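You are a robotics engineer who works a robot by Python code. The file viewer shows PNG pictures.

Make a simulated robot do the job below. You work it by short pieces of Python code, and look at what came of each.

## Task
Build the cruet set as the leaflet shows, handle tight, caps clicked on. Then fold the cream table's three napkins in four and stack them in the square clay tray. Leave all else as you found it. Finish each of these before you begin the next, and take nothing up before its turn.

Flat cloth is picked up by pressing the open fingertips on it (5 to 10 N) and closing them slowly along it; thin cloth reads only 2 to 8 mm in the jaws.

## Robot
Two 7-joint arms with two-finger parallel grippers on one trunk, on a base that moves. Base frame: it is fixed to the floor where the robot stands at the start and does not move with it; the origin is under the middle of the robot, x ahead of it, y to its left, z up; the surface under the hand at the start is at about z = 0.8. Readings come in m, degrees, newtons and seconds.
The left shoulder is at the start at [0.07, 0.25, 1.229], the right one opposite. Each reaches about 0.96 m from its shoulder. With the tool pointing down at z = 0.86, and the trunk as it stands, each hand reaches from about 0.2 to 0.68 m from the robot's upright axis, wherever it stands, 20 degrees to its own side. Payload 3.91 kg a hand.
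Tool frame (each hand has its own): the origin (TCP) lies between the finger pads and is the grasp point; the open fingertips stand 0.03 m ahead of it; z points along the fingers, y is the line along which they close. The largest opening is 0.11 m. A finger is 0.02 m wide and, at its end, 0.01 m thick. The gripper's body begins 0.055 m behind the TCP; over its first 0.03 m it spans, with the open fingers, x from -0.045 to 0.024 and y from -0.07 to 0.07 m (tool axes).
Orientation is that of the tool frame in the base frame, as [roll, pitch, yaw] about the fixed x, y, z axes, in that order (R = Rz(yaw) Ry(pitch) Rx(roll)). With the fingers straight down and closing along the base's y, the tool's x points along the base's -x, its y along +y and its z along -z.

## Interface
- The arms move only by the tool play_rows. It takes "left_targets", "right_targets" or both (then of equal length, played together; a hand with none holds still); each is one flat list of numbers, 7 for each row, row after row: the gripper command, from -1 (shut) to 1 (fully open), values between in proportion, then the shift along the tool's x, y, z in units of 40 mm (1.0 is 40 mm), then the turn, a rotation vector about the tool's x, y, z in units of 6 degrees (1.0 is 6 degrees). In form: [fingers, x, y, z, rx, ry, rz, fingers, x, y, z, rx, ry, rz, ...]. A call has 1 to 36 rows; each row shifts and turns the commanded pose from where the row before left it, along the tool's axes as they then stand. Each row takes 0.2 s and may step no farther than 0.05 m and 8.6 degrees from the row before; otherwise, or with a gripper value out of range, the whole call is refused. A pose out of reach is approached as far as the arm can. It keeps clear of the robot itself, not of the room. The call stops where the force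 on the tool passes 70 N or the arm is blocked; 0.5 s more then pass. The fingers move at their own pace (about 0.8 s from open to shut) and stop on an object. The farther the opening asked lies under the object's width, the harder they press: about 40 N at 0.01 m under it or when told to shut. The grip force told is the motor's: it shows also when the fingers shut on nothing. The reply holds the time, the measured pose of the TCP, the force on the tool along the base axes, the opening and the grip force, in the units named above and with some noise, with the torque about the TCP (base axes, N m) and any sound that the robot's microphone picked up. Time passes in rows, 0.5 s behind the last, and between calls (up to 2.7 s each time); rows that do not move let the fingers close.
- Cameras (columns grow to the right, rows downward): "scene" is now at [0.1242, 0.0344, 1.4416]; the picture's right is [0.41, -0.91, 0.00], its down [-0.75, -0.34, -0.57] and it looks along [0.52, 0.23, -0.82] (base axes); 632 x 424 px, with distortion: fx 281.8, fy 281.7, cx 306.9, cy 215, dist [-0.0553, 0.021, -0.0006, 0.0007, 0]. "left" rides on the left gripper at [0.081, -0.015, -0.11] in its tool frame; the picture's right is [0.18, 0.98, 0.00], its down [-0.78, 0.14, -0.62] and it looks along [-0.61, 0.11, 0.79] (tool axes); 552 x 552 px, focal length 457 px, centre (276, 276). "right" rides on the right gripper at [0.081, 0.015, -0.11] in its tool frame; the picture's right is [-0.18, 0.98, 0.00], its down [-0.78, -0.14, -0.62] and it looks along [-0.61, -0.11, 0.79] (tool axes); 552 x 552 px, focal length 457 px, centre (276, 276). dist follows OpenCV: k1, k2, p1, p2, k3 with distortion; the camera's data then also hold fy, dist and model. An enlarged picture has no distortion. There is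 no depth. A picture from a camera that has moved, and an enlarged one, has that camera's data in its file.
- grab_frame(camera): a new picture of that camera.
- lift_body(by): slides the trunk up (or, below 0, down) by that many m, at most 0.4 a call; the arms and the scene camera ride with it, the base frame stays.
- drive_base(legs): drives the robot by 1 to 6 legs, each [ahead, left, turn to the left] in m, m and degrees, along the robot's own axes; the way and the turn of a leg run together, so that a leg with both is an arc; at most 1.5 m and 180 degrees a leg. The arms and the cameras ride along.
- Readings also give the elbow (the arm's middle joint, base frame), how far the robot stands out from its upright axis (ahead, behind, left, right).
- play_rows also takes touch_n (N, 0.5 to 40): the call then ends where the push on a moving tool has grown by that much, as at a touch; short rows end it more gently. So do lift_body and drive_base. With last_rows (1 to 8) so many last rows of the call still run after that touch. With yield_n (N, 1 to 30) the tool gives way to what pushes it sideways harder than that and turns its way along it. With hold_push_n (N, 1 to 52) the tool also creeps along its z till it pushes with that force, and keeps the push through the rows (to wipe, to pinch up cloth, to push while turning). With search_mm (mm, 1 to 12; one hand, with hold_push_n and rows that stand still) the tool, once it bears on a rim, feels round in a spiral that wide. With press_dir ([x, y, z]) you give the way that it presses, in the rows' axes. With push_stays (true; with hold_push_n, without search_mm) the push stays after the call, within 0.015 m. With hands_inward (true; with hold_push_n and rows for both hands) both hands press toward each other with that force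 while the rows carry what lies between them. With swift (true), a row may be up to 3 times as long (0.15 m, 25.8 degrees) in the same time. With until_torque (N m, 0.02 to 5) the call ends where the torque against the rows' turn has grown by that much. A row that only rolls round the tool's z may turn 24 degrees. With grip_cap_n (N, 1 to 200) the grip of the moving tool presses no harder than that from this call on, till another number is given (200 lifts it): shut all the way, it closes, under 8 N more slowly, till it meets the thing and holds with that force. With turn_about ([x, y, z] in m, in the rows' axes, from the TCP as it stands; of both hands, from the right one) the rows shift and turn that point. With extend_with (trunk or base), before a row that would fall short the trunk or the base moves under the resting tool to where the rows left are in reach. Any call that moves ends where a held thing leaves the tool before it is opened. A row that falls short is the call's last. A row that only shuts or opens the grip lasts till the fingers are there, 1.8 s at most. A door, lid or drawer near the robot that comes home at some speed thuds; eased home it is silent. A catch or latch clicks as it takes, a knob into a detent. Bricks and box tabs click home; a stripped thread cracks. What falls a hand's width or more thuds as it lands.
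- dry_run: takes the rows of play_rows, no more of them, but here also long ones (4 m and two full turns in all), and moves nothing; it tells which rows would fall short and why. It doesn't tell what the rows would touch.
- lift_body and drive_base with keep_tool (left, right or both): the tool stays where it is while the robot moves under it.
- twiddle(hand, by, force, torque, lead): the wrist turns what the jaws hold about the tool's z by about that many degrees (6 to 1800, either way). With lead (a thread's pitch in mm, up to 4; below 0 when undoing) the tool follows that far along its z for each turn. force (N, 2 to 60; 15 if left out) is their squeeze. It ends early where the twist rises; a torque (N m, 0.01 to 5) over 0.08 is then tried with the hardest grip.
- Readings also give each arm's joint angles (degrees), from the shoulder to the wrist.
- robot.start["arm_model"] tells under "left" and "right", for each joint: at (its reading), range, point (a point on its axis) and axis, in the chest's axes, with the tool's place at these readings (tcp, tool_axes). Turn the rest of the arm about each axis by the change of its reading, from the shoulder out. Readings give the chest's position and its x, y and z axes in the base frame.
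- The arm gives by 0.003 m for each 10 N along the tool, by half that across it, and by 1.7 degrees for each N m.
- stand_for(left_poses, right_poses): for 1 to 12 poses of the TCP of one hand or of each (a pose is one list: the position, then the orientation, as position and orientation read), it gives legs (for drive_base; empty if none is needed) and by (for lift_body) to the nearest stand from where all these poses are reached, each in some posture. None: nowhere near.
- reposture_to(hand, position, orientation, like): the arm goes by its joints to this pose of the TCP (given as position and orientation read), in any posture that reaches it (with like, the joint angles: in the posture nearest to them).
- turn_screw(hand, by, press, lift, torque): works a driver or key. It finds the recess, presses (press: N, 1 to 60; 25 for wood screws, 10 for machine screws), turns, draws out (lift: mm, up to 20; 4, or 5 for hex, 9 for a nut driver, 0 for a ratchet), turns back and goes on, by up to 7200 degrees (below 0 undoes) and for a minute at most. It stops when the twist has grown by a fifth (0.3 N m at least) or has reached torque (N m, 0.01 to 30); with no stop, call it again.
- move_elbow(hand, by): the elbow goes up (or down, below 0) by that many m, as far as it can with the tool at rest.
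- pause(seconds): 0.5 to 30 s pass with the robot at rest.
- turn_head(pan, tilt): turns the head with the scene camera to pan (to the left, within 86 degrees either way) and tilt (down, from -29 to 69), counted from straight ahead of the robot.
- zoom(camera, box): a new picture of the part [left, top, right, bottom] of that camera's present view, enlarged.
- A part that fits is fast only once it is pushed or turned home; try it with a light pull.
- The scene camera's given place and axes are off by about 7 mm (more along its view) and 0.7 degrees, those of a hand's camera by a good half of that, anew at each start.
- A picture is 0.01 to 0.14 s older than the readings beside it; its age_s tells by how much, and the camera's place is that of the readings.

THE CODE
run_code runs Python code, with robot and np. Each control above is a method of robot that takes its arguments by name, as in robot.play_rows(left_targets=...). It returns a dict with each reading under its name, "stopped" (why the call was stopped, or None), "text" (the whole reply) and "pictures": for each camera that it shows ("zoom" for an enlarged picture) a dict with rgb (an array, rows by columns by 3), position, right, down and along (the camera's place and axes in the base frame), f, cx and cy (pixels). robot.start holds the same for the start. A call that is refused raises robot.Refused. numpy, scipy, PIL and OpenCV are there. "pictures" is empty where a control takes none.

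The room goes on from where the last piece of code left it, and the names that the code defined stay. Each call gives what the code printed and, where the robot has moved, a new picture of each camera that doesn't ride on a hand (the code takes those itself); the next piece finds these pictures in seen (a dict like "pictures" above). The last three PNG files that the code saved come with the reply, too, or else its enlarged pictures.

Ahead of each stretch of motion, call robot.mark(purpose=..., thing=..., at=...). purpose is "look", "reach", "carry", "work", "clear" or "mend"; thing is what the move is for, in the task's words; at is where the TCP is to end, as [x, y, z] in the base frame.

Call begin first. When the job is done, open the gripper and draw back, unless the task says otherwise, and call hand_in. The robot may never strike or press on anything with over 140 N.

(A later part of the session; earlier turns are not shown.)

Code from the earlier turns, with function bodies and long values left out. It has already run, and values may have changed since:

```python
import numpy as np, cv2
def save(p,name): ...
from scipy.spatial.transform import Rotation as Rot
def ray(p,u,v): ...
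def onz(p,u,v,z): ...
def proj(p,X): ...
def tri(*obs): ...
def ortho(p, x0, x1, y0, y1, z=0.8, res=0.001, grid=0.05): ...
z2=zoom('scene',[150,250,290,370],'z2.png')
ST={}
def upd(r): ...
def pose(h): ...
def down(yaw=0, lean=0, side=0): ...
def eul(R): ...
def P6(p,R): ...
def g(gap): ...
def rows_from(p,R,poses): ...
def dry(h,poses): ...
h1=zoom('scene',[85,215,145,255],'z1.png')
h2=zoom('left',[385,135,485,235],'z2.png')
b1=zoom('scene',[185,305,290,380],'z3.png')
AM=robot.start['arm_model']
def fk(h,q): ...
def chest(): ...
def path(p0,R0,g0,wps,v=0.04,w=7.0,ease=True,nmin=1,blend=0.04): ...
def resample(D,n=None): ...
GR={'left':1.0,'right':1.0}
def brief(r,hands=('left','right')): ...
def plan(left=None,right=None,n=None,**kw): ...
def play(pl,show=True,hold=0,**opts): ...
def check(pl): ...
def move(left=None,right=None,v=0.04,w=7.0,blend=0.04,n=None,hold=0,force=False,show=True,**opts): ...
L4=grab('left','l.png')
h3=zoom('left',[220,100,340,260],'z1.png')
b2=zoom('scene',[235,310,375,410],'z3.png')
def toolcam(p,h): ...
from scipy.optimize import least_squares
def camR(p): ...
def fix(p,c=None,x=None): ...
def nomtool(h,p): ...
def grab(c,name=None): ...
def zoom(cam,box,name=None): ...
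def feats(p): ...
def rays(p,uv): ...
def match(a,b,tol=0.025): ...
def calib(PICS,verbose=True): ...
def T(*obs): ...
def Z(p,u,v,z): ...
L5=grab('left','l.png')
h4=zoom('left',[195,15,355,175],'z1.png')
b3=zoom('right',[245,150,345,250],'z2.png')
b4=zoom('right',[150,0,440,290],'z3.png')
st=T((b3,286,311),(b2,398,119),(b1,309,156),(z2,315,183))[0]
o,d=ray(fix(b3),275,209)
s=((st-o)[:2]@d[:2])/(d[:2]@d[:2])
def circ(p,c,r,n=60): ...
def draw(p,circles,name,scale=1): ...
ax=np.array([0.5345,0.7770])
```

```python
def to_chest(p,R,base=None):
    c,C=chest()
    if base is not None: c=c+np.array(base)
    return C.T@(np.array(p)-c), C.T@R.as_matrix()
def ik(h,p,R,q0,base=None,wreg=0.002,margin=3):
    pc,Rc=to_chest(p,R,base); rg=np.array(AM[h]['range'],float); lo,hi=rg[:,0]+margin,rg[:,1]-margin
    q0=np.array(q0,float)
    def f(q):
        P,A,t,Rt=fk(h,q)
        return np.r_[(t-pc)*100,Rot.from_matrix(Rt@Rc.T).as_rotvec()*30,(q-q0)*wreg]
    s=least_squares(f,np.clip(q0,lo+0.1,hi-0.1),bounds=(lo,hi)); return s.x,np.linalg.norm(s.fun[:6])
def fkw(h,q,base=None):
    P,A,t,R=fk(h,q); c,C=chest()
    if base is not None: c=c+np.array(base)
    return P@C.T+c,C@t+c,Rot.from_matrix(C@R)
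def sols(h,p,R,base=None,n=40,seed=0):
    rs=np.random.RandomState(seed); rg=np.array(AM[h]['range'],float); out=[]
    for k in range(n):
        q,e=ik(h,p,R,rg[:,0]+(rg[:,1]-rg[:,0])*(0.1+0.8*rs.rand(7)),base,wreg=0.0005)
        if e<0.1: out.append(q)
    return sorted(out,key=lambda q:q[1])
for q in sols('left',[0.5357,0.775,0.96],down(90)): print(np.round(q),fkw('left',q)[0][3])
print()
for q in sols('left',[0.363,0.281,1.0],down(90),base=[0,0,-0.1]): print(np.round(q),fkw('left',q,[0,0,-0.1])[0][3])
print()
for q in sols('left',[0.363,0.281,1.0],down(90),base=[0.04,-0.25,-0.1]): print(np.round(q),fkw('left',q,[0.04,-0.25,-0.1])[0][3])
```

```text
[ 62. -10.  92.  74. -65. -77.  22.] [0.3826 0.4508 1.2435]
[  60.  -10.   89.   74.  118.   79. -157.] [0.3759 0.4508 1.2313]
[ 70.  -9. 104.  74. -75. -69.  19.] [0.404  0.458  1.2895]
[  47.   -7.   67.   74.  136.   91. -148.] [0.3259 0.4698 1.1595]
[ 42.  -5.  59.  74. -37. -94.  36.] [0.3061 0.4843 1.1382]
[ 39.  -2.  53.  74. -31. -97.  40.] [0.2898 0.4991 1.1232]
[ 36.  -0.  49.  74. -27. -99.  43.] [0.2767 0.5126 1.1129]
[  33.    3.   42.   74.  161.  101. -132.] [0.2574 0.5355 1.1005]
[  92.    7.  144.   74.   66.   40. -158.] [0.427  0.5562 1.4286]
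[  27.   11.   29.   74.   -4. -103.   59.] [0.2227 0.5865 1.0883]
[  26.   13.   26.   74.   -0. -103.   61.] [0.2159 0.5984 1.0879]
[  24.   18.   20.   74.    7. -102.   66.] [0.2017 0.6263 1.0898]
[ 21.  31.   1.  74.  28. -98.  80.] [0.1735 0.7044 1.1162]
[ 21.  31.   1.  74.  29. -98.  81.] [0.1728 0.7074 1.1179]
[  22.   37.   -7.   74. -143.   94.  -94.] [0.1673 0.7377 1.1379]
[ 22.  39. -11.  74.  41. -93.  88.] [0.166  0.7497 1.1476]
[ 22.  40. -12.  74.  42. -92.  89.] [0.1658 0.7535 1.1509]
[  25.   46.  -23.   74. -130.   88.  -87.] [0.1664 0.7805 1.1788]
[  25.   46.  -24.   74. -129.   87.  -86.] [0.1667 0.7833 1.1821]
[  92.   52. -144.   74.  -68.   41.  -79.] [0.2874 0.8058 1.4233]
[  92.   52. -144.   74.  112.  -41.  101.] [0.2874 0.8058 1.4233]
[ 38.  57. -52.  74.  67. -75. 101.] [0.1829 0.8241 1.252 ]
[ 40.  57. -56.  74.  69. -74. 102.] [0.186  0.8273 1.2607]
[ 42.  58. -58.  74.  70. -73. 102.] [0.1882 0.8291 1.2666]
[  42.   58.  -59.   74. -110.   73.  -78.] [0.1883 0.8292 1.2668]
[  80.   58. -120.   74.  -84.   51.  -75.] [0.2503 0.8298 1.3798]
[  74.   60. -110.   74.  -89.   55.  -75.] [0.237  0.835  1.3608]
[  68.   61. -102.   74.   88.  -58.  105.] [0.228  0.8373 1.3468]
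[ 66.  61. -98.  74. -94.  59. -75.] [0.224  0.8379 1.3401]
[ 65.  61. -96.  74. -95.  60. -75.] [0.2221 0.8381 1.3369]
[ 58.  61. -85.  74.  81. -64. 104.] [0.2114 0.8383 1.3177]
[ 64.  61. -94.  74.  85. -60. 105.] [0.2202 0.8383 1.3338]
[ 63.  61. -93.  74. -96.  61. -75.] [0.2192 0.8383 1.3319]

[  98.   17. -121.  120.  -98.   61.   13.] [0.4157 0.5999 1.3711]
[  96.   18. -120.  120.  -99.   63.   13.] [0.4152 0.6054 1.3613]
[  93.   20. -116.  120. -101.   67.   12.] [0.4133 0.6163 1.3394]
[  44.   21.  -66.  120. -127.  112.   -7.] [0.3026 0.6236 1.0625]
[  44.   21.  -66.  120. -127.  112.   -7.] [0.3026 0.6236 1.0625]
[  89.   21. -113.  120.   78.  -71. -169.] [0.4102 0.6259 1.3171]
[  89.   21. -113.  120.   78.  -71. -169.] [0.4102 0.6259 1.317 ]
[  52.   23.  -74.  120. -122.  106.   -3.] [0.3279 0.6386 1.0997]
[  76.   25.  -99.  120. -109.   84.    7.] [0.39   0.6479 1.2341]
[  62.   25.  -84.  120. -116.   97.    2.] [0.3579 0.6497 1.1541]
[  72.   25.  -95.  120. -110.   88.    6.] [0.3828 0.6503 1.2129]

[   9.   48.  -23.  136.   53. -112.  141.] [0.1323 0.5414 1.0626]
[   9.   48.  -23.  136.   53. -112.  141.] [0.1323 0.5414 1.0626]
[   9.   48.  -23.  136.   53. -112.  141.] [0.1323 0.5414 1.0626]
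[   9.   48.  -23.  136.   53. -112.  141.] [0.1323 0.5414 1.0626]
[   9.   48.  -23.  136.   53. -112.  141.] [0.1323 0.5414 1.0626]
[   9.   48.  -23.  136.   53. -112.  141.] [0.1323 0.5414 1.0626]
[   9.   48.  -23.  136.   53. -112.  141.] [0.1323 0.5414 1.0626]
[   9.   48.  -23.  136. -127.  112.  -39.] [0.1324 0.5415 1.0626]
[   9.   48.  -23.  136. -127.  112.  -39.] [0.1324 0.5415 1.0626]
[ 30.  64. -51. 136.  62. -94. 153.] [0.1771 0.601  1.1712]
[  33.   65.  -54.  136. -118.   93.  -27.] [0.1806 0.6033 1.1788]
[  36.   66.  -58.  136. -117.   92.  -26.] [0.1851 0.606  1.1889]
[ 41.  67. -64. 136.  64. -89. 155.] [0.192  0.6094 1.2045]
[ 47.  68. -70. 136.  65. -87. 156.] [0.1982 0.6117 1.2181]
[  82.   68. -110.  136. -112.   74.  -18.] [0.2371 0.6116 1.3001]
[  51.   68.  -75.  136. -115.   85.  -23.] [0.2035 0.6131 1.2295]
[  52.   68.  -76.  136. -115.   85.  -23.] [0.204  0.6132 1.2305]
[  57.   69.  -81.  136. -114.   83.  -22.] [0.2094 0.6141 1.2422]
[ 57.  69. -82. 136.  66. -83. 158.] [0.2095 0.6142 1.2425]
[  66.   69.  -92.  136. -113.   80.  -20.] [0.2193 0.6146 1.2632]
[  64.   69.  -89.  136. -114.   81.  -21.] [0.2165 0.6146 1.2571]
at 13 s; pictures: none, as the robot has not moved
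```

```python
q0=np.array(ST['left_joint angles'])
for like in ([92,52,-144,80,112,-41,101],[70,61,-102,80,88,-58,105],[40,57,-56,80,69,-74,102]):
    q1,e=ik('left',[0.5357,0.775,1.06],down(90),like); print(np.round(q1),e)
    for s in np.linspace(0,1,9):
        P,t,R=fkw('left',q0+(q1-q0)*s); print('  ',np.round(t,3),np.round(R.as_matrix()[:,2],2))
for b in([0,0,-0.1],[0.04,-0.15,-0.1],[0.04,-0.25,-0.1],[0.0,-0.25,0]):
    q,e=ik('left',[0.363,0.281,1.0],down(90),[-50,125,30,125,118,-60,150],base=b); print(b,np.round(q),round(e,2),fkw('left',q,b)[0][3])
    q,e=ik('left',[0.363,0.281,1.0],down(0),[-50,125,30,125,118,-60,60],base=b); print(b,np.round(q),round(e,2),fkw('left',q,b)[0][3])
```

```text
[ 106.   58. -144.   83.  106.  -52.  105.] 0.0002661834676532492
   [0.531 0.775 1.065] [ 0.    0.01 -1.  ]
   [0.471 0.919 1.13 ] [ 0.05  0.11 -0.99]
   [0.385 0.996 1.133] [ 0.06  0.1  -0.99]
   [0.325 1.002 1.08 ] [ 0.07 -0.   -1.  ]
   [0.317 0.952 1.01 ] [ 0.06 -0.15 -0.99]
   [0.355 0.874 0.962] [ 0.04 -0.26 -0.96]
   [0.415 0.801 0.953] [-0.   -0.29 -0.96]
   [0.478 0.763 0.986] [-0.03 -0.2  -0.98]
   [0.536 0.775 1.06 ] [-0. -0. -1.]
[  78.   67. -100.   83.   88.  -68.  107.] 0.00012903711945428376
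   [0.531 0.775 1.065] [ 0.    0.01 -1.  ]
   [0.49  0.897 1.131] [ 0.04  0.12 -0.99]
   [0.425 0.974 1.153] [ 0.04  0.14 -0.99]
   [0.369 1.004 1.132] [ 0.03  0.1  -0.99]
   [0.346 0.991 1.086] [ 0.02  0.01 -1.  ]
   [0.361 0.945 1.039] [ 0.01 -0.08 -1.  ]
   [0.407 0.884 1.013] [-0.01 -0.13 -0.99]
   [0.47  0.822 1.02 ] [-0.02 -0.11 -0.99]
   [0.536 0.775 1.06 ] [ 0. -0. -1.]
[ 45.  63. -53.  83.  72. -83. 105.] 0.0001046783309831395
   [0.531 0.775 1.065] [ 0.    0.01 -1.  ]
   [0.5   0.875 1.121] [ 0.03  0.1  -0.99]
   [0.452 0.944 1.147] [ 0.03  0.13 -0.99]
   [0.407 0.979 1.14 ] [ 0.02  0.12 -0.99]
   [0.381 0.982 1.111] [-0.    0.07 -1.  ]
   [0.384 0.956 1.075] [-0.02  0.01 -1.  ]
   [0.416 0.908 1.046] [-0.02 -0.03 -1.  ]
   [0.47  0.845 1.039] [-0.02 -0.04 -1.  ]
   [0.536 0.775 1.06 ] [ 0. -0. -1.]
[0, 0, -0.1] [-63. 144.  45. 130.  95. -44. 169.] 13.93 [0.3327 0.7222 1.4671]
[0, 0, -0.1] [-63. 144.  46. 134.  87. -45.  90.] 13.57 [0.3327 0.7221 1.4672]
[0.04, -0.15, -0.1] [-63. 144.  33. 131.  88. -43. 169.] 4.93 [0.3722 0.5749 1.4638]
[0.04, -0.15, -0.1] [-63. 144.  33. 137.  74. -45.  96.] 2.84 [0.3721 0.575  1.4637]
[0.04, -0.25, -0.1] [-63. 126.  29. 136.  72. -52. 169.] 0.53 [0.2963 0.5652 1.4245]
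[0.04, -0.25, -0.1] [-63. 128.  28. 136.  71. -51.  82.] 0.0 [0.3037 0.5587 1.4281]
[0.0, -0.25, 0] [-63. 144.  13. 124.  75. -26. 169.] 5.02 [0.33   0.4802 1.5595]
[0.0, -0.25, 0] [-63. 144.  12. 126.  68. -26.  87.] 4.86 [0.3299 0.4803 1.5595]
at 13 s; pictures: none, as the robot has not moved
```

```python
def grip(h,val,n=1,**o):
    r=upd(robot.play_rows(**{h+'_targets':[val,0,0,0,0,0,0]*n},**o)); GR[h]=val; brief(r,[h]); return r
robot.mark(purpose='reach',thing='handle',at=[0.5357,0.775,0.96])
r=upd(robot.lift_body(by=-0.101,keep_tool='right')); brief(r)
L6=grab('left','l.png'); h5=zoom('left',[190,60,390,360],'z1.png')
ax=np.array([0.5357,0.775])
draw(h5,[([*ax,0.80],0.016),([*ax,0.95],0.0158),([*ax,0.965],0.0158)],'z1.png')
```

```text
t 15.2 stopped: None
 left p [0.5337, 0.7753, 0.9609] o [179.9, 0.2, -90.0] F [0.1, 0.0, 0.2] T [-0.01, 0.02, 0.0] gap 0.0589 gf 0.0
    q [-65.7, 129.4, 18.5, 84.6, 119.1, -42.6, 101.0] elbow [0.2731, 0.805, 1.4191]
 right p [0.3337, 0.1182, 0.9303] o [-180.0, 38.0, -99.9] F [0.0, 0.0, 0.0] T [-0.01, 0.06, 0.08] gap 0.1099 gf 0.0
    q [75.1, 55.5, -121.2, 128.1, -132.7, 25.6, -171.6] elbow [0.2598, -0.32, 1.258]
at 15 s; pictures: scene, l.png, z1.png
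```

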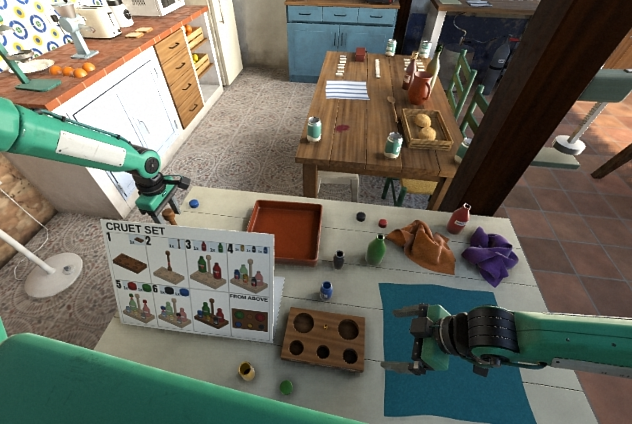

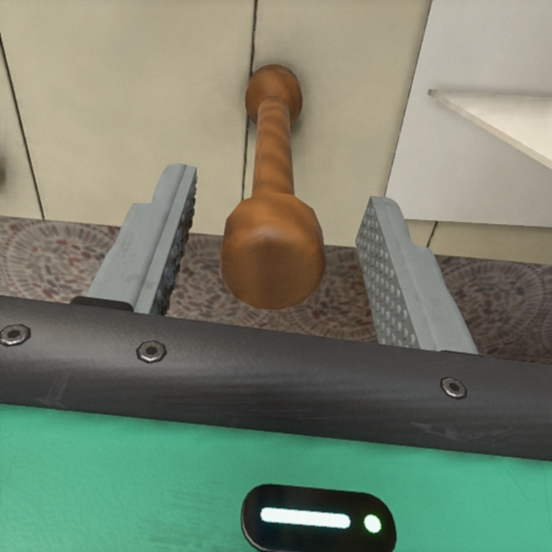

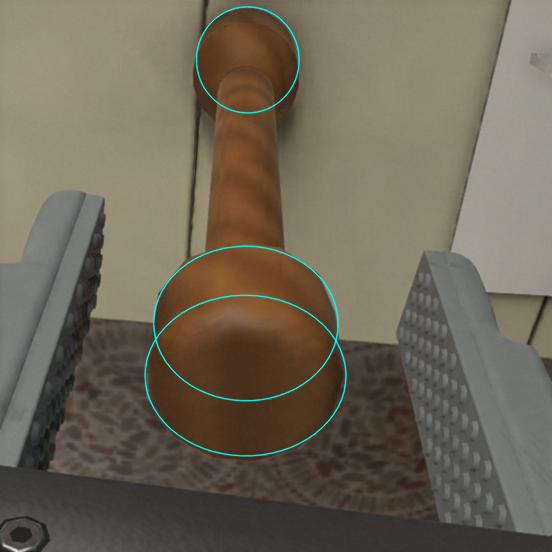

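```python
pl={'left':[(np.array([0.5357,0.775,0.9609]),down(90),g(0.04))]}
check(pl)
rows=rows_from(*pose('left'),pl['left'])+[-1,0,0,0,0,0,0]
r=upd(robot.play_rows(left_targets=rows)); GR['left']=-1; brief(r,['left'])
L6=grab('left','l.png')
for w in ([([0.5357,0.775,1.22],down(90),None),([0.42,0.68,1.29],down(70),None)],[([0.5357,0.775,1.22],down(90),None),([0.36,0.66,1.29],down(60),None)],[([0.5357,0.775,1.10],down(90),None),([0.56,0.6,1.2],down(70),None)]):
    check(plan(left=w))
```

```text
1 rows: every row is in reach
t 16.1 stopped: None
 left p [0.5352, 0.7754, 0.9608] o [-179.8, 0.2, -90.0] F [-0.1, 0.1, 0.7] T [-0.02, 0.08, -0.01] gap 0.0302 gf 39.6
    q [-65.9, 129.5, 18.7, 84.3, 119.1, -42.3, 101.0] elbow [0.2741, 0.805, 1.4181]
 left joints allow a turn about the tool's z of: [270.0, -90.0]
13 rows: every row is in reach
15 rows: every row is in reach
11 rows: every row is in reach
at 16 s; pictures: scene, l.png
```

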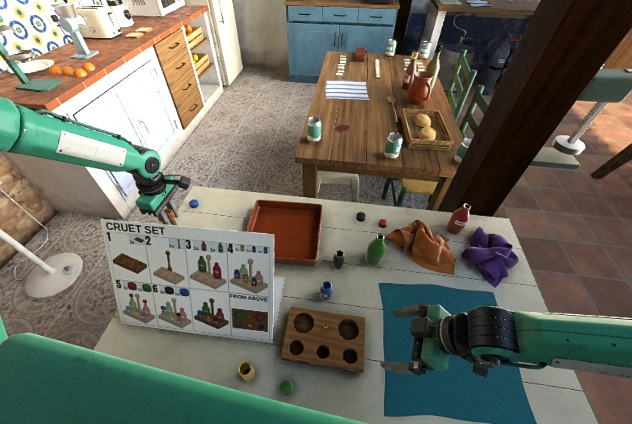

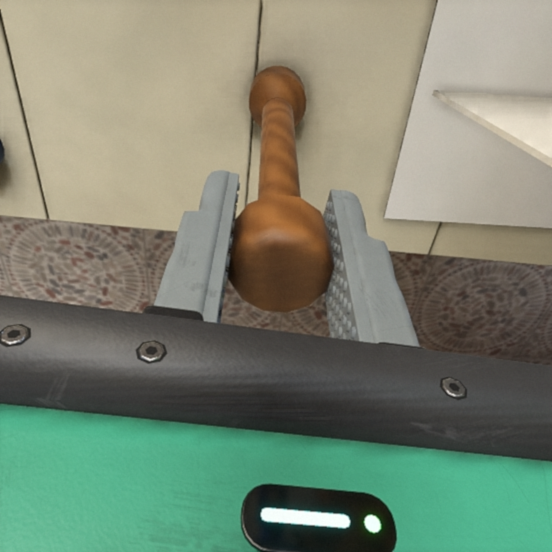

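```python
for A in ([0.36,0.66,1.29],[0.33,0.72,1.27],[0.33,0.78,1.25],[0.30,0.70,1.25]):
    print(A); check(plan(left=[([0.5357,0.775,1.22],down(90),None),(A,down(80),None),([0.363,0.281,1.24],down(60),None),([0.363,0.281,1.0],down(60),None)]))
q0=np.array(ST['left_joint angles'])
def follow(h,poses,q):
    for p,R,_ in poses: q,e=ik(h,p,R,q,wreg=0.002,margin=0.1)
    return q,e
for A in ([0.42,0.70,1.27],[0.36,0.66,1.27]):
    qa,e=follow('left',plan(left=[([0.5357,0.775,1.22],down(90),None),(A,down(80),None)])['left'],q0); print('A',A,np.round(qa),e)
    for B,like in (([0.363,0.281,1.22],[100,25,-100,120,80,-90,150]),([0.40,0.45,1.27],[110,50,-110,120,80,-90,130])):
        qb,e=ik('left',B,down(45),like); print(' B',B,np.round(qb),e)
        print(np.round([fkw('left',qa+(qb-qa)*s)[1] for s in np.linspace(0,1,7)],2).tolist())
```

```text
[0.36, 0.66, 1.29]
30 rows: left hand would fall short: row 22, 23, 24, 25, 26, 27, 28, 29 (row 22: joint 1, 2 at its end (1 is at the shoulder); short by 0.016 m and 1.0 degrees; another posture of the arm reaches the last pose; with extend_with the robot looks for a place from which the rows are in reach)
[0.33, 0.72, 1.27]
31 rows: left hand would fall short: row 23, 24, 25, 26, 27, 28, 29, 30 (row 23: joint 1, 2 at its end (1 is at the shoulder); short by 0.012 m and 1.0 degrees; another posture of the arm reaches the last pose; with extend_with the robot looks for a place from which the rows are in reach)
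[0.33, 0.78, 1.25]
33 rows: left hand would fall short: row 25, 26, 27, 28, 29, 30, 31, 32 (row 25: joint 1, 2 at its end (1 is at the shoulder); short by 0.019 m and 1.0 degrees; another posture of the arm reaches the last pose; with extend_with the robot looks for a place from which the rows are in reach)
[0.3, 0.7, 1.25]
32 rows: left hand would fall short: row 24, 25, 26, 27, 28, 29, 30, 31 (row 24: joint 1, 2 at its end (1 is at the shoulder); short by 0.018 m and 1.0 degrees; another posture of the arm reaches the last pose; with extend_with the robot looks for a place from which the rows are in reach)
A [0.42, 0.7, 1.27] [ -9. 123.   8. 113. 120. -75. 104.] 3.0215699261109304e-05
 B [0.363, 0.281, 1.22] [101.  25. -88. 123. 102. -90. 143.] 0.00023913248102227003
[[0.42, 0.7, 1.27], [0.39, 0.72, 1.23], [0.39, 0.67, 1.18], [0.42, 0.57, 1.17], [0.42, 0.45, 1.19], [0.4, 0.34, 1.21], [0.36, 0.28, 1.22]]
 B [0.4, 0.45, 1.27] [115.  51. -97. 124. 110. -92. 118.] 0.0003092433378876599
[[0.42, 0.7, 1.27], [0.38, 0.73, 1.25], [0.38, 0.71, 1.22], [0.39, 0.64, 1.21], [0.41, 0.56, 1.22], [0.41, 0.49, 1.24], [0.4, 0.45, 1.27]]
A [0.36, 0.66, 1.27] [  1. 123.   3. 125. 120. -75. 112.] 3.2359717381901014e-05
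 B [0.363, 0.281, 1.22] [101.  25. -88. 123. 102. -90. 143.] 0.00023913248102227003
[[0.36, 0.66, 1.27], [0.35, 0.67, 1.24], [0.37, 0.63, 1.2], [0.39, 0.54, 1.19], [0.4, 0.43, 1.2], [0.39, 0.34, 1.22], [0.36, 0.28, 1.22]]
 B [0.4, 0.45, 1.27] [115.  51. -97. 124. 110. -92. 118.] 0.0003092433378876599
[[0.36, 0.66, 1.27], [0.34, 0.68, 1.25], [0.35, 0.66, 1.23], [0.37, 0.61, 1.22], [0.39, 0.54, 1.23], [0.4, 0.48, 1.25], [0.4, 0.45, 1.27]]
at 16 s; pictures: scene
```

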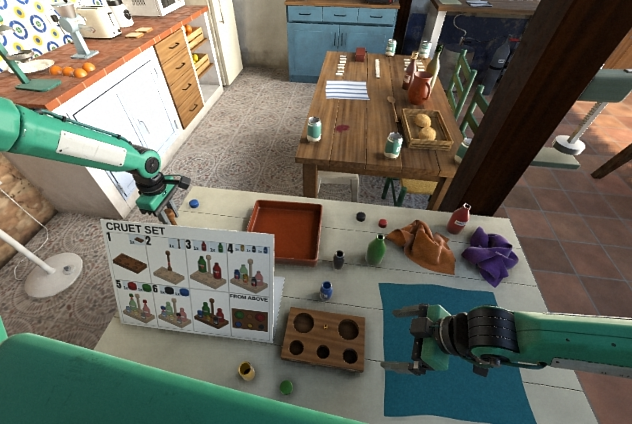

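```python
robot.mark(purpose='carry',thing='handle',at=[0.363,0.281,1.0])
r=move(left=[([0.5357,0.775,1.22],down(90),None),([0.37,0.67,1.31],down(80),None)])
L7=grab('left','l.png')
qa=np.array(ST['left_joint angles'])
for like in ([105,30,-90,120,100,-90,150],[85,35,-70,120,100,-90,150],[70,35,-60,120,100,-90,150]):
    qb,e=ik('left',[0.363,0.30,1.27],down(45),like); print(np.round(qb),e,fkw('left',qb)[0][3])
    print(np.round([fkw('left',qa+(qb-qa)*s)[1] for s in np.linspace(0,1,7)],2).tolist())
    print(np.round([fkw('left',qa+(qb-qa)*s)[2].as_matrix()[:,2] for s in np.linspace(0,1,7)],2).tolist())
```

```text
14 rows: every row is in reach
t 19.3 stopped: None
 left p [0.3708, 0.6717, 1.3107] o [-180.0, -0.3, -100.1] F [0.2, 0.2, 0.0] T [-0.02, 0.04, -0.01] gap 0.0302 gf 39.9
    q [2.9, 122.8, 6.5, 120.6, 123.3, -81.3, 108.9] elbow [0.0379, 0.8348, 1.5471]
 left joints allow a turn about the tool's z of: [290.0, -80.0]
[106.  28. -85. 122. 109. -93. 140.] 0.00014319331610758223 [0.3759 0.6693 1.4327]
[[0.37, 0.67, 1.31], [0.36, 0.69, 1.28], [0.37, 0.65, 1.24], [0.4, 0.56, 1.23], [0.41, 0.46, 1.25], [0.39, 0.36, 1.26], [0.36, 0.3, 1.27]]
[[-0.0, -0.0, -1.0], [0.05, -0.24, -0.97], [0.04, -0.43, -0.9], [-0.04, -0.53, -0.84], [-0.13, -0.49, -0.86], [-0.14, -0.3, -0.94], [0.0, -0.0, -1.0]]
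[  95.   26.  -73.  122.  104. -104.  143.] 0.0001652260533077653 [0.395  0.657  1.3658]
[[0.37, 0.67, 1.31], [0.35, 0.69, 1.28], [0.37, 0.65, 1.24], [0.39, 0.57, 1.22], [0.4, 0.47, 1.23], [0.39, 0.38, 1.25], [0.36, 0.3, 1.27]]
[[-0.0, -0.0, -1.0], [0.03, -0.21, -0.98], [0.0, -0.39, -0.92], [-0.07, -0.48, -0.88], [-0.15, -0.44, -0.89], [-0.15, -0.26, -0.95], [0.0, -0.0, -1.0]]
[  88.   24.  -66.  122.  102. -111.  145.] 0.00023327834198848903 [0.4026 0.6432 1.326 ]
[[0.37, 0.67, 1.31], [0.35, 0.69, 1.27], [0.36, 0.65, 1.23], [0.39, 0.58, 1.21], [0.4, 0.48, 1.22], [0.39, 0.38, 1.25], [0.36, 0.3, 1.27]]
[[-0.0, -0.0, -1.0], [0.01, -0.2, -0.98], [-0.02, -0.37, -0.93], [-0.1, -0.45, -0.89], [-0.17, -0.41, -0.9], [-0.16, -0.24, -0.96], [-0.0, -0.0, -1.0]]
at 19 s; pictures: scene, l.png
```

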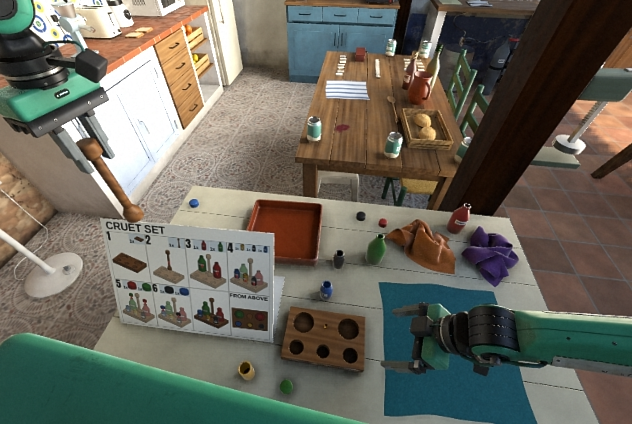

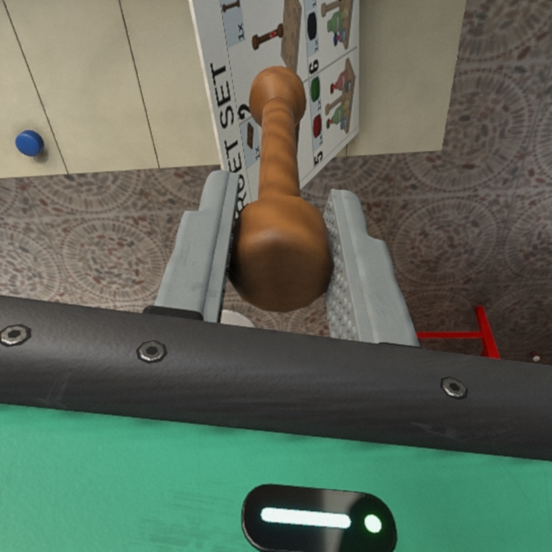

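```python
h6=zoom('scene',[60,120,170,230],'z1.png'); h7=zoom('left',[225,45,335,155],'z2.png'); PL7=pose('left')
qb,e=ik('left',[0.363,0.29,1.27],down(45),[105,30,-90,120,100,-90,150])
r=upd(robot.reposture_to(hand='left',position=[0.363,0.29,1.27],orientation=eul(down(45)),like=[float(a) for a in qb])); brief(r,['left'])
L8=grab('left','l.png')
```

```text
Traceback (most recent call last):
  File "code30", line 4, in <module>
    r=upd(robot.reposture_to(hand='left',position=[0.363,0.29,1.27],orientation=eul(down(45)),like=[float(a) for a in qb])); brief(r,['left'])
          ~~~~~~~~~~~~~~~~~~^^^^^^^^^^^^^^^^^^^^^^^^^^^^^^^^^^^^^^^^^^^^^^^^^^^^^^^^^^^^^^^^^^^^^^^^^^^^^^^^^^^^^^^^^^^^^^
Refused: it found no way there; nothing moved
at 19 s; pictures: scene, z1.png, z2.png
```

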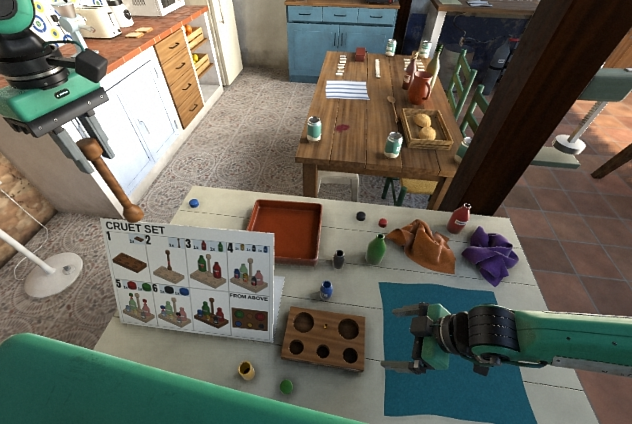

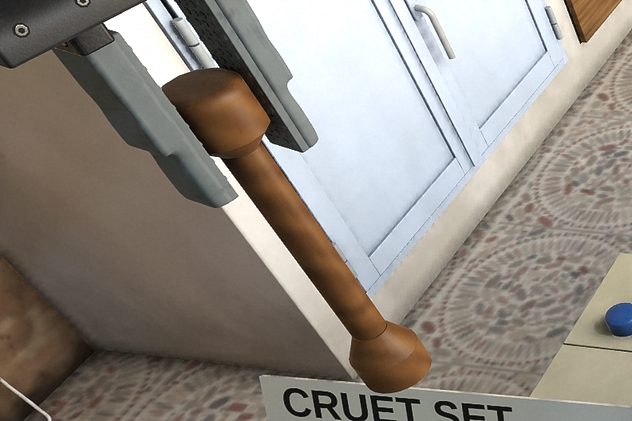

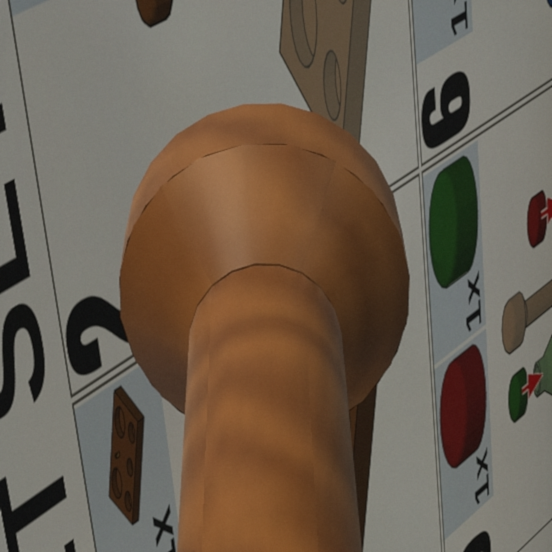

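```python
cands=[]
for B in ([0.363,0.30,1.27],[0.363,0.40,1.28],[0.36,0.50,1.28],[0.35,0.58,1.28],[0.33,0.62,1.28],[0.36,0.45,1.24],[0.363,0.30,1.18]):
    for q1 in (40,70,100,130):
        qb,e=ik('left',B,down(70),[q1,55,-q1+15,125,100,-90,130],margin=6)
        if e>0.05 or qb[1]>88: continue
        F=[fkw('left',qa+(qb-qa)*s) for s in np.linspace(0,1,15)]
        Pp=np.array([f[1] for f in F]); tilt=max(np.degrees(np.arccos(-f[2].as_matrix()[2,2])) for f in F)
        a,b=Pp[0],Pp[-1]; u=(b-a)/np.linalg.norm(b-a); tt=np.clip((Pp-a)@u,0,np.linalg.norm(b-a)); dev=np.linalg.norm(Pp-a-tt[:,None]*u,axis=1).max()
        print(B,np.round(qb),'sink %.3f dev %.3f tilt %.0f'%(min(a[2],b[2])-Pp[:,2].min(),dev,tilt))
```

```text
[0.363, 0.3, 1.27] [103.  28. -81. 122. 108. -96. 166.] sink 0.041 dev 0.077 tilt 32
[0.363, 0.3, 1.27] [103.  28. -81. 122. 108. -96. 166.] sink 0.041 dev 0.077 tilt 32
[0.363, 0.3, 1.27] [108.  28. -86. 122. 110. -92. 164.] sink 0.036 dev 0.073 tilt 33
[0.363, 0.3, 1.27] [ 125.   27. -104.  122.  119.  -77.  158.] sink 0.023 dev 0.063 tilt 40
[0.363, 0.4, 1.28] [  91.   41.  -66.  128.  107. -109.  160.] sink 0.044 dev 0.069 tilt 23
[0.363, 0.4, 1.28] [  91.   41.  -66.  128.  107. -109.  160.] sink 0.044 dev 0.069 tilt 23
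[0.363, 0.4, 1.28] [109.  44. -85. 128. 112. -96. 155.] sink 0.038 dev 0.062 tilt 27
[0.363, 0.4, 1.28] [ 129.   43. -108.  128.  118.  -81.  148.] sink 0.032 dev 0.057 tilt 34
[0.36, 0.5, 1.28] [  92.   59.  -65.  130.  108. -109.  145.] sink 0.032 dev 0.063 tilt 17
[0.36, 0.5, 1.28] [  92.   59.  -65.  130.  108. -109.  145.] sink 0.032 dev 0.063 tilt 17
[0.36, 0.5, 1.28] [ 107.   61.  -83.  130.  111. -101.  142.] sink 0.033 dev 0.063 tilt 20
[0.36, 0.5, 1.28] [ 132.   59. -112.  130.  115.  -89.  137.] sink 0.035 dev 0.062 tilt 27
[0.35, 0.58, 1.28] [  93.   73.  -67.  130.  108. -109.  131.] sink 0.022 dev 0.065 tilt 13
[0.35, 0.58, 1.28] [  93.   73.  -67.  130.  108. -109.  131.] sink 0.022 dev 0.065 tilt 13
[0.35, 0.58, 1.28] [ 106.   74.  -82.  130.  110. -105.  130.] sink 0.026 dev 0.069 tilt 15
[0.35, 0.58, 1.28] [ 135.   73. -113.  130.  112.  -97.  126.] sink 0.034 dev 0.073 tilt 20
[0.33, 0.62, 1.28] [  95.   81.  -68.  131.  109. -109.  124.] sink 0.016 dev 0.069 tilt 10
[0.33, 0.62, 1.28] [  95.   81.  -68.  131.  109. -109.  124.] sink 0.016 dev 0.069 tilt 10
[0.33, 0.62, 1.28] [ 106.   81.  -80.  131.  110. -107.  123.] sink 0.019 dev 0.073 tilt 12
[0.33, 0.62, 1.28] [ 136.   81. -112.  131.  111. -103.  122.] sink 0.030 dev 0.083 tilt 17
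[0.36, 0.45, 1.24] [  83.   50.  -63.  132.  102. -109.  153.] sink 0.024 dev 0.076 tilt 18
[0.36, 0.45, 1.24] [  83.   50.  -63.  132.  102. -109.  153.] sink 0.024 dev 0.076 tilt 18
[0.36, 0.45, 1.24] [104.  54. -86. 132. 106. -95. 150.] sink 0.019 dev 0.071 tilt 22
[0.36, 0.45, 1.24] [ 127.   51. -112.  132.  112.  -81.  145.] sink 0.015 dev 0.066 tilt 29
[0.363, 0.3, 1.18] [104.  28. -97. 125. 100. -83. 166.] sink 0.000 dev 0.088 tilt 32
[0.363, 0.3, 1.18] [104.  28. -97. 125. 100. -83. 166.] sink 0.000 dev 0.088 tilt 32
[0.363, 0.3, 1.18] [ 116.   25. -109.  125.  106.  -71.  163.] sink 0.000 dev 0.080 tilt 37
at 19 s; pictures: none, as the robot has not moved
```

```python
for B in ([0.36,0.48,1.28],[0.35,0.58,1.29]):
    qb,e=ik('left',B,down(60),[95,58,-68,130,108,-106,135],margin=6)
    try:
        r=upd(robot.reposture_to(hand='left',position=B,orientation=eul(down(60)),like=[float(a) for a in qb])); brief(r,['left']); break
    except robot.Refused as ex: print(B,ex)
L8=grab('left','l.png')
```

```text
[0.36, 0.48, 1.28] it found no way there; nothing moved
t 23.7 stopped: None
 left p [0.3502, 0.5799, 1.2906] o [179.8, -0.1, -119.9] F [0.1, 0.4, -0.3] T [-0.06, 0.02, -0.01] gap 0.0302 gf 39.8
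    q [97.7, 72.4, -69.4, 130.1, 110.7, -109.4, 121.8] elbow [0.1661, 0.876, 1.353]
at 24 s; pictures: scene, l.png
```

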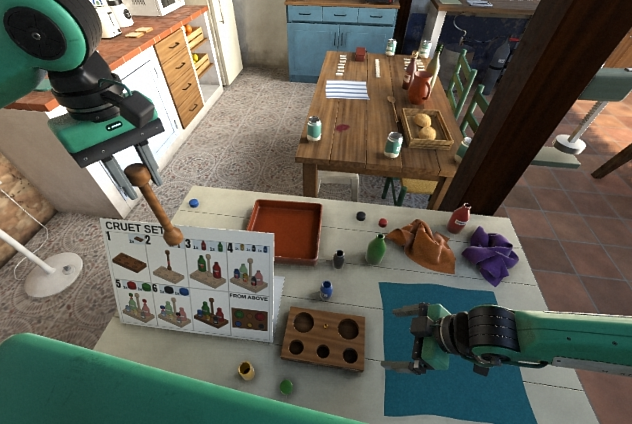

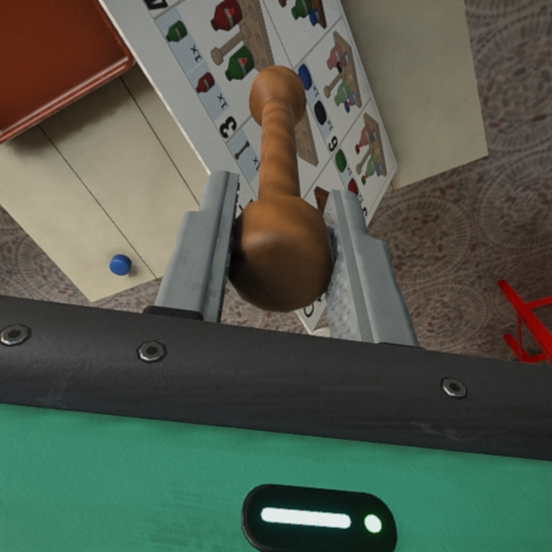

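```python
def TC(p,h): return fix(nomtool(h,p),h)
tc=TC(h7,'left')
for zt in(0.146,0.149,0.152): print(zt,onz(tc,265,286,zt),np.linalg.norm(onz(tc,121,286,zt)-onz(tc,409,286,zt)))
X,e=T((h7,265,286),(h6,389,355)); print('tri',PL7[1].inv().apply(X-PL7[0]),e)
def fitcircle(p,pts,z):
    Q=np.array([onz(p,u,v,z) for u,v in pts])[:,:2]
    A=np.c_[2*Q,np.ones(len(Q))]; s=np.linalg.lstsq(A,(Q*Q).sum(1),rcond=None)[0]; r=np.sqrt(s[2]+s[0]**2+s[1]**2)
    return np.r_[s[:2],z],r,np.abs(np.linalg.norm(Q-s[:2],axis=1)-r).max()
print('rim',fitcircle(tc,[(121,282),(132,228),(165,180),(212,152),(265,144),(320,155),(370,192),(398,235),(409,290),(400,345),(375,387),(160,385),(132,338)],0.149))
print('bottom',fitcircle(tc,[(133,205),(150,163),(192,122),(245,104),(285,105),(330,121),(372,158),(392,195)],0.161))
robot.mark(purpose='carry',thing='handle',at=[0.363,0.281,1.035])
r=move(left=[([0.363,0.30,1.20],down(45),None),([0.363,0.2812,1.035],down(40),None)])
L9=grab('left','l.png'); R9=grab('right','r.png'); h8=zoom('left',[215,0,345,130],'z1.png')
```

```text
0.146 [-0.0001 -0.0008  0.146 ] 0.03163134642909474
0.149 [-0.001  -0.0006  0.149 ] 0.03200014573690961
0.152 [-0.0019 -0.0005  0.152 ] 0.03236894504472447
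tri [ 0.0002 -0.0008  0.1489] [0.0005, 0.0005]
rim (array([-0.0019, -0.0004,  0.149 ]), np.float64(0.015994588048233234), np.float64(0.00033197335353832985))
bottom (array([-0.0006, -0.0009,  0.161 ]), np.float64(0.015710884273290964), np.float64(0.0001261141710719102))
14 rows: every row is in reach
t 27.5 stopped: None
 left p [0.3635, 0.2811, 1.0353] o [-179.8, 0.1, -139.9] F [0.0, 0.1, -0.3] T [-0.03, 0.02, -0.02] gap 0.0302 gf 40.5
    q [77.7, 24.9, -94.6, 122.4, 74.8, -87.8, 138.3] elbow [0.392, 0.6509, 1.246]
 left joints allow a turn about the tool's z of: [310.0, -40.0]
at 28 s; pictures: scene, l.png, r.png, z1.png
```

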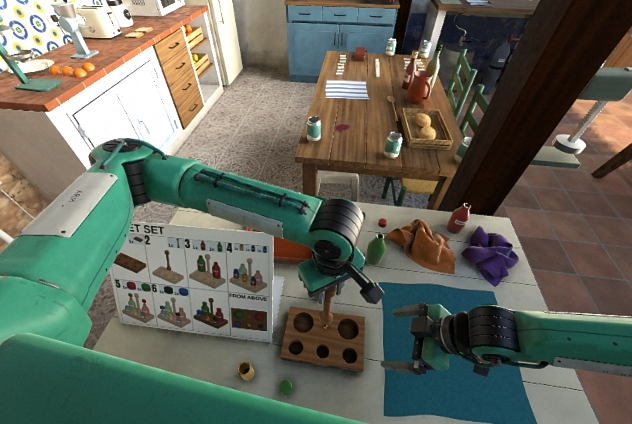

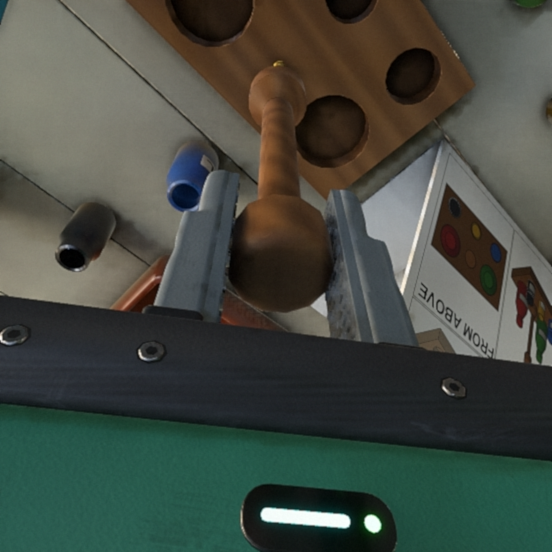

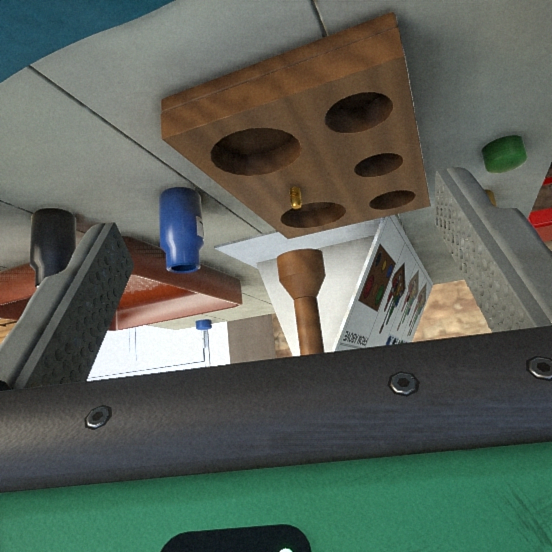

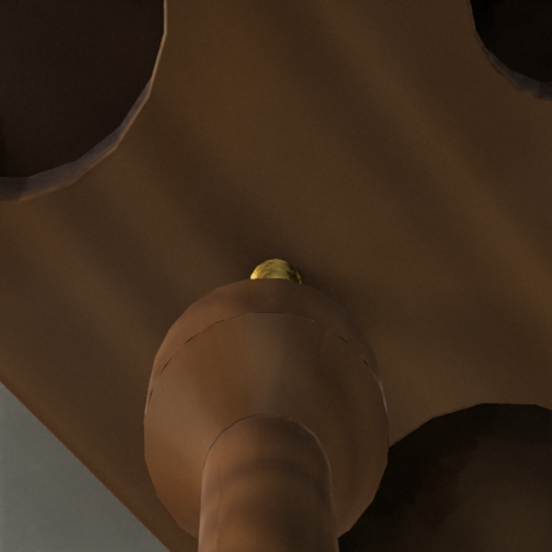

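```python
pL,RL=pose('left')
foot=pL+RL.apply([-0.0006,-0.0009,0.161]); print('foot',foot)
print('stud by left',fitcircle(fix(h8),[(250,277),(256,266),(266,260),(276,258),(288,261),(297,268),(302,279)],0.827),Z(h8,276,283,0.827))
print('holeG by left',fitcircle(fix(L9),[(297,128),(309,103),(332,95),(357,104),(369,130),(360,156),(334,167),(308,157)],0.827))
print('holeB by left',fitcircle(fix(L9),[(386,76),(394,56),(414,48),(434,56),(441,75),(432,96),(411,104),(393,96)],0.827))
print('NL corner',Z(L9,474,88,0.827))
b5=zoom('right',[240,170,360,310],'z2.png')
draw(b5,[([0.363,0.2812,0.8412],0.003),([0.363,0.2812,0.827],0.004),(foot,0.016),(foot+[0,0,0.012],0.016)],'z2.png')
draw(h8,[([0.363,0.2812,0.8412],0.003),([0.363,0.2812,0.827],0.004),(foot,0.016),(foot+[0,0,0.012],0.016)],'z1.png')
```

```text
foot [0.3651 0.2805 0.8743]
stud by left (array([0.3616, 0.2785, 0.827 ]), np.float64(0.00424202110549377), np.float64(6.855591044261245e-05)) [0.3612 0.278  0.827 ]
holeG by left (array([0.3604, 0.336 , 0.827 ]), np.float64(0.026064665612063134), np.float64(0.001366451931618242))
holeB by left (array([0.2978, 0.3393, 0.827 ]), np.float64(0.01797512428001961), np.float64(0.0014342684587792982))
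NL corner [0.2702 0.3716 0.827 ]
at 28 s; pictures: z2.png, z1.png
```

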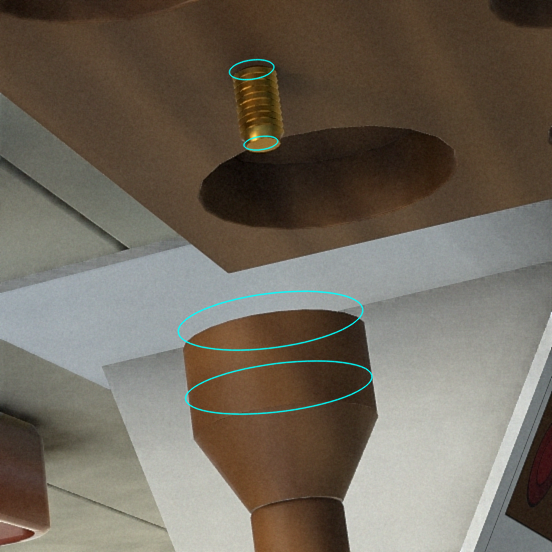

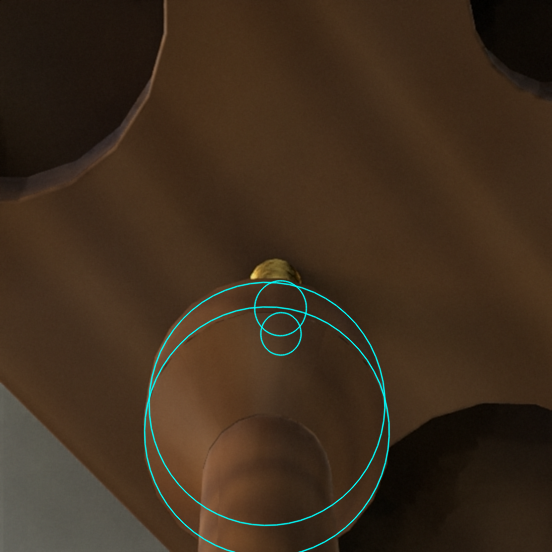

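```python
Rr=down(72,38); Cp=np.array([0.336,0.199,0.826]); tp=Cp-Rr.apply([0.01,0,0.03])
robot.mark(purpose='reach',thing='cruet base',at=[float(a) for a in tp])
r=move(right=[(tp+[0,-0.01,0.04],Rr,-1),(tp+[0,0,0.008],Rr,-1)],v=0.025,blend=0.02)
robot.mark(purpose='work',thing='cruet base',at=[float(a) for a in tp])
pd=[float(a) for a in pose('right')[1].inv().apply([0,0,-1])]
r=upd(robot.play_rows(right_targets=[-1,0,0,0,0,0,0]*7,hold_push_n=22,press_dir=pd,push_stays=True)); brief(r)
R10=grab('right','r.png'); L10=grab('left','l.png')
```

```text
6 rows: every row is in reach
t 29.1 stopped: None
 right p [0.3328, 0.1893, 0.8643] o [179.6, 38.1, -108.2] F [-0.4, -0.2, -0.1] T [0.03, 0.01, 0.05] gap 0.0000 gf 28.6
    q [55.6, 44.3, -108.1, 120.9, -153.8, 34.9, -151.2] elbow [0.2741, -0.265, 1.1529]
 right joints allow a turn about the tool's z of: [360.0, -40.0]
t 30.7 stopped: None
 left p [0.3626, 0.2817, 1.0346] o [-179.8, 0.2, -139.9] F [0.1, 0.4, -0.2] T [-0.05, 0.03, -0.01] gap 0.0302 gf 40.1
    q [77.6, 24.9, -94.7, 122.2, 74.7, -87.7, 138.1] elbow [0.392, 0.6509, 1.246]
 right p [0.3322, 0.1895, 0.8554] o [-180.0, 38.8, -108.2] F [-2.1, -2.8, 21.7] T [0.16, 0.05, 0.09] gap 0.0000 gf 28.6
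    q [54.1, 44.2, -107.7, 119.5, -155.3, 33.6, -151.0] elbow [0.27, -0.265, 1.1461]
 right joints allow a turn about the tool's z of: [360.0, -30.0]
at 31 s; pictures: scene, r.png, l.png
```

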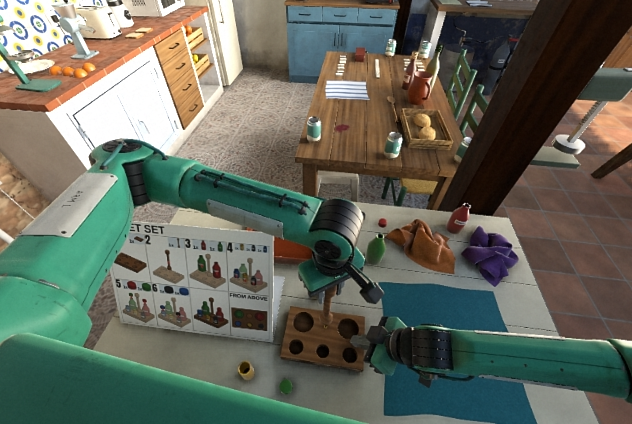

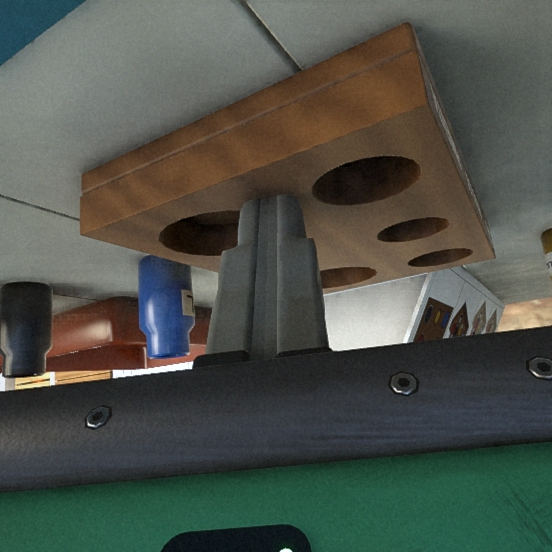

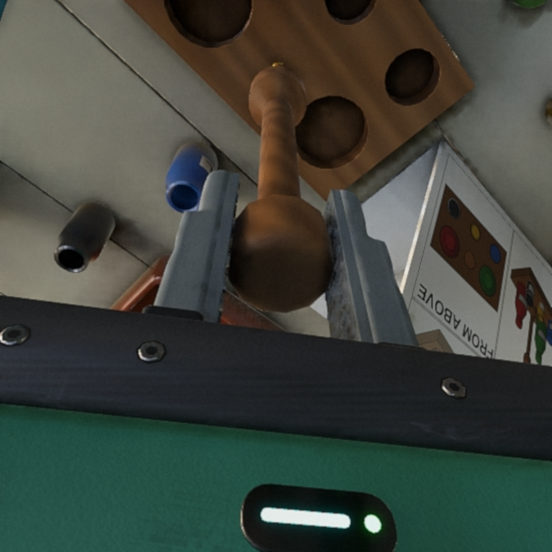

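```python
h9=zoom('left',[215,0,345,130],'z1.png')
def studpix(p):
    im=p['rgb'].astype(int); m=(im[...,0]>110)&(im[...,1]>0.72*im[...,0])&(im[...,2]<0.6*im[...,0]); m[:230]=0; m[300:]=0; m[:,:220]=0; m[:,330:]=0
    ys,xs=np.nonzero(m); return xs.min(),xs.max(),ys.min()
print(studpix(h8),studpix(h9))
d=np.array(studpix(h9))-studpix(h8); du=(d[0]+d[1])/2; dv=d[2]
stL=Z(h9,276+du,284+dv,0.823); pL,RL=pose('left'); foot=pL+RL.apply([-0.0006,-0.0009,0.161]); print(stL,foot,stL-foot)
```

```text
(np.int64(250), np.int64(282), np.int64(260)) (np.int64(246), np.int64(279), np.int64(264))
[0.362  0.2793 0.823 ] [0.3644 0.2813 0.8736] [-0.0024 -0.0021 -0.0506]
at 31 s; pictures: z1.png
```

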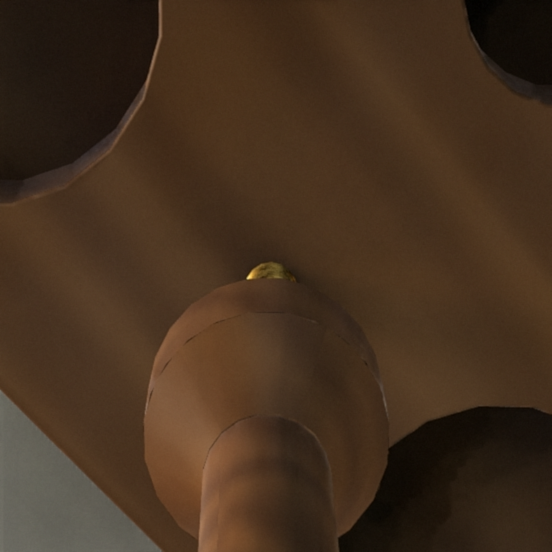

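```python
robot.mark(purpose='carry',thing='handle',at=[0.3605,0.28,0.992])
pL,RL=pose('left'); tgt=pL+[-0.0021,-0.0016,0]
ps=[(np.array([*(pL+(tgt-pL)*min(1,(k+1)/3))[:2],z]),RL,-1) for k,z in enumerate([1.030,1.025,1.02,1.015,1.010,1.006,1.003,1.001,0.999,0.997,0.995,0.993,0.991,0.989,0.987,0.985,0.983])]
r=play({'left':ps},touch_n=3); brief(r,['right'])
L11=grab('left','l.png'); z=zoom('scene',[290,280,370,360],'z1.png'); R11=grab('right','r.png')
```

```text
t 34.3 stopped: stopped in row 16 (left hand): the force on the tool changed by as much as was asked; the commanded pose now lies on the row's line, as far along as the tool got
 left p [0.3614, 0.2794, 0.9896] o [-179.8, 0.3, -139.9] F [2.6, -0.7, -1.6] T [0.02, 0.05, 0.01] gap 0.0302 gf 39.8
    q [74.3, 24.2, -98.5, 119.9, 69.6, -84.5, 137.8] elbow [0.388, 0.6471, 1.223]
 left joints allow a turn about the tool's z of: [310.0, -50.0]
 stopped in row 16 (left hand): the force on the tool changed by as much as was asked; the commanded pose now lies on the row's line, as far along as the tool got
t 34.3 stopped: stopped in row 16 (left hand): the force on the tool changed by as much as was asked; the commanded pose now lies on the row's line, as far along as the tool got
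 right p [0.3324, 0.1898, 0.8554] o [179.9, 38.9, -108.2] F [-2.5, -1.9, 21.0] T [0.17, 0.02, 0.08] gap 0.0000 gf 28.9
    q [54.1, 44.2, -107.7, 119.6, -155.3, 33.6, -151.0] elbow [0.27, -0.265, 1.1461]
 left joints allow a turn about the tool's z of: [310.0, -50.0]
 stopped in row 16 (left hand): the force on the tool changed by as much as was asked; the commanded pose now lies on the row's line, as far along as the tool got
at 34 s; pictures: scene, l.png, z1.png, r.png
```

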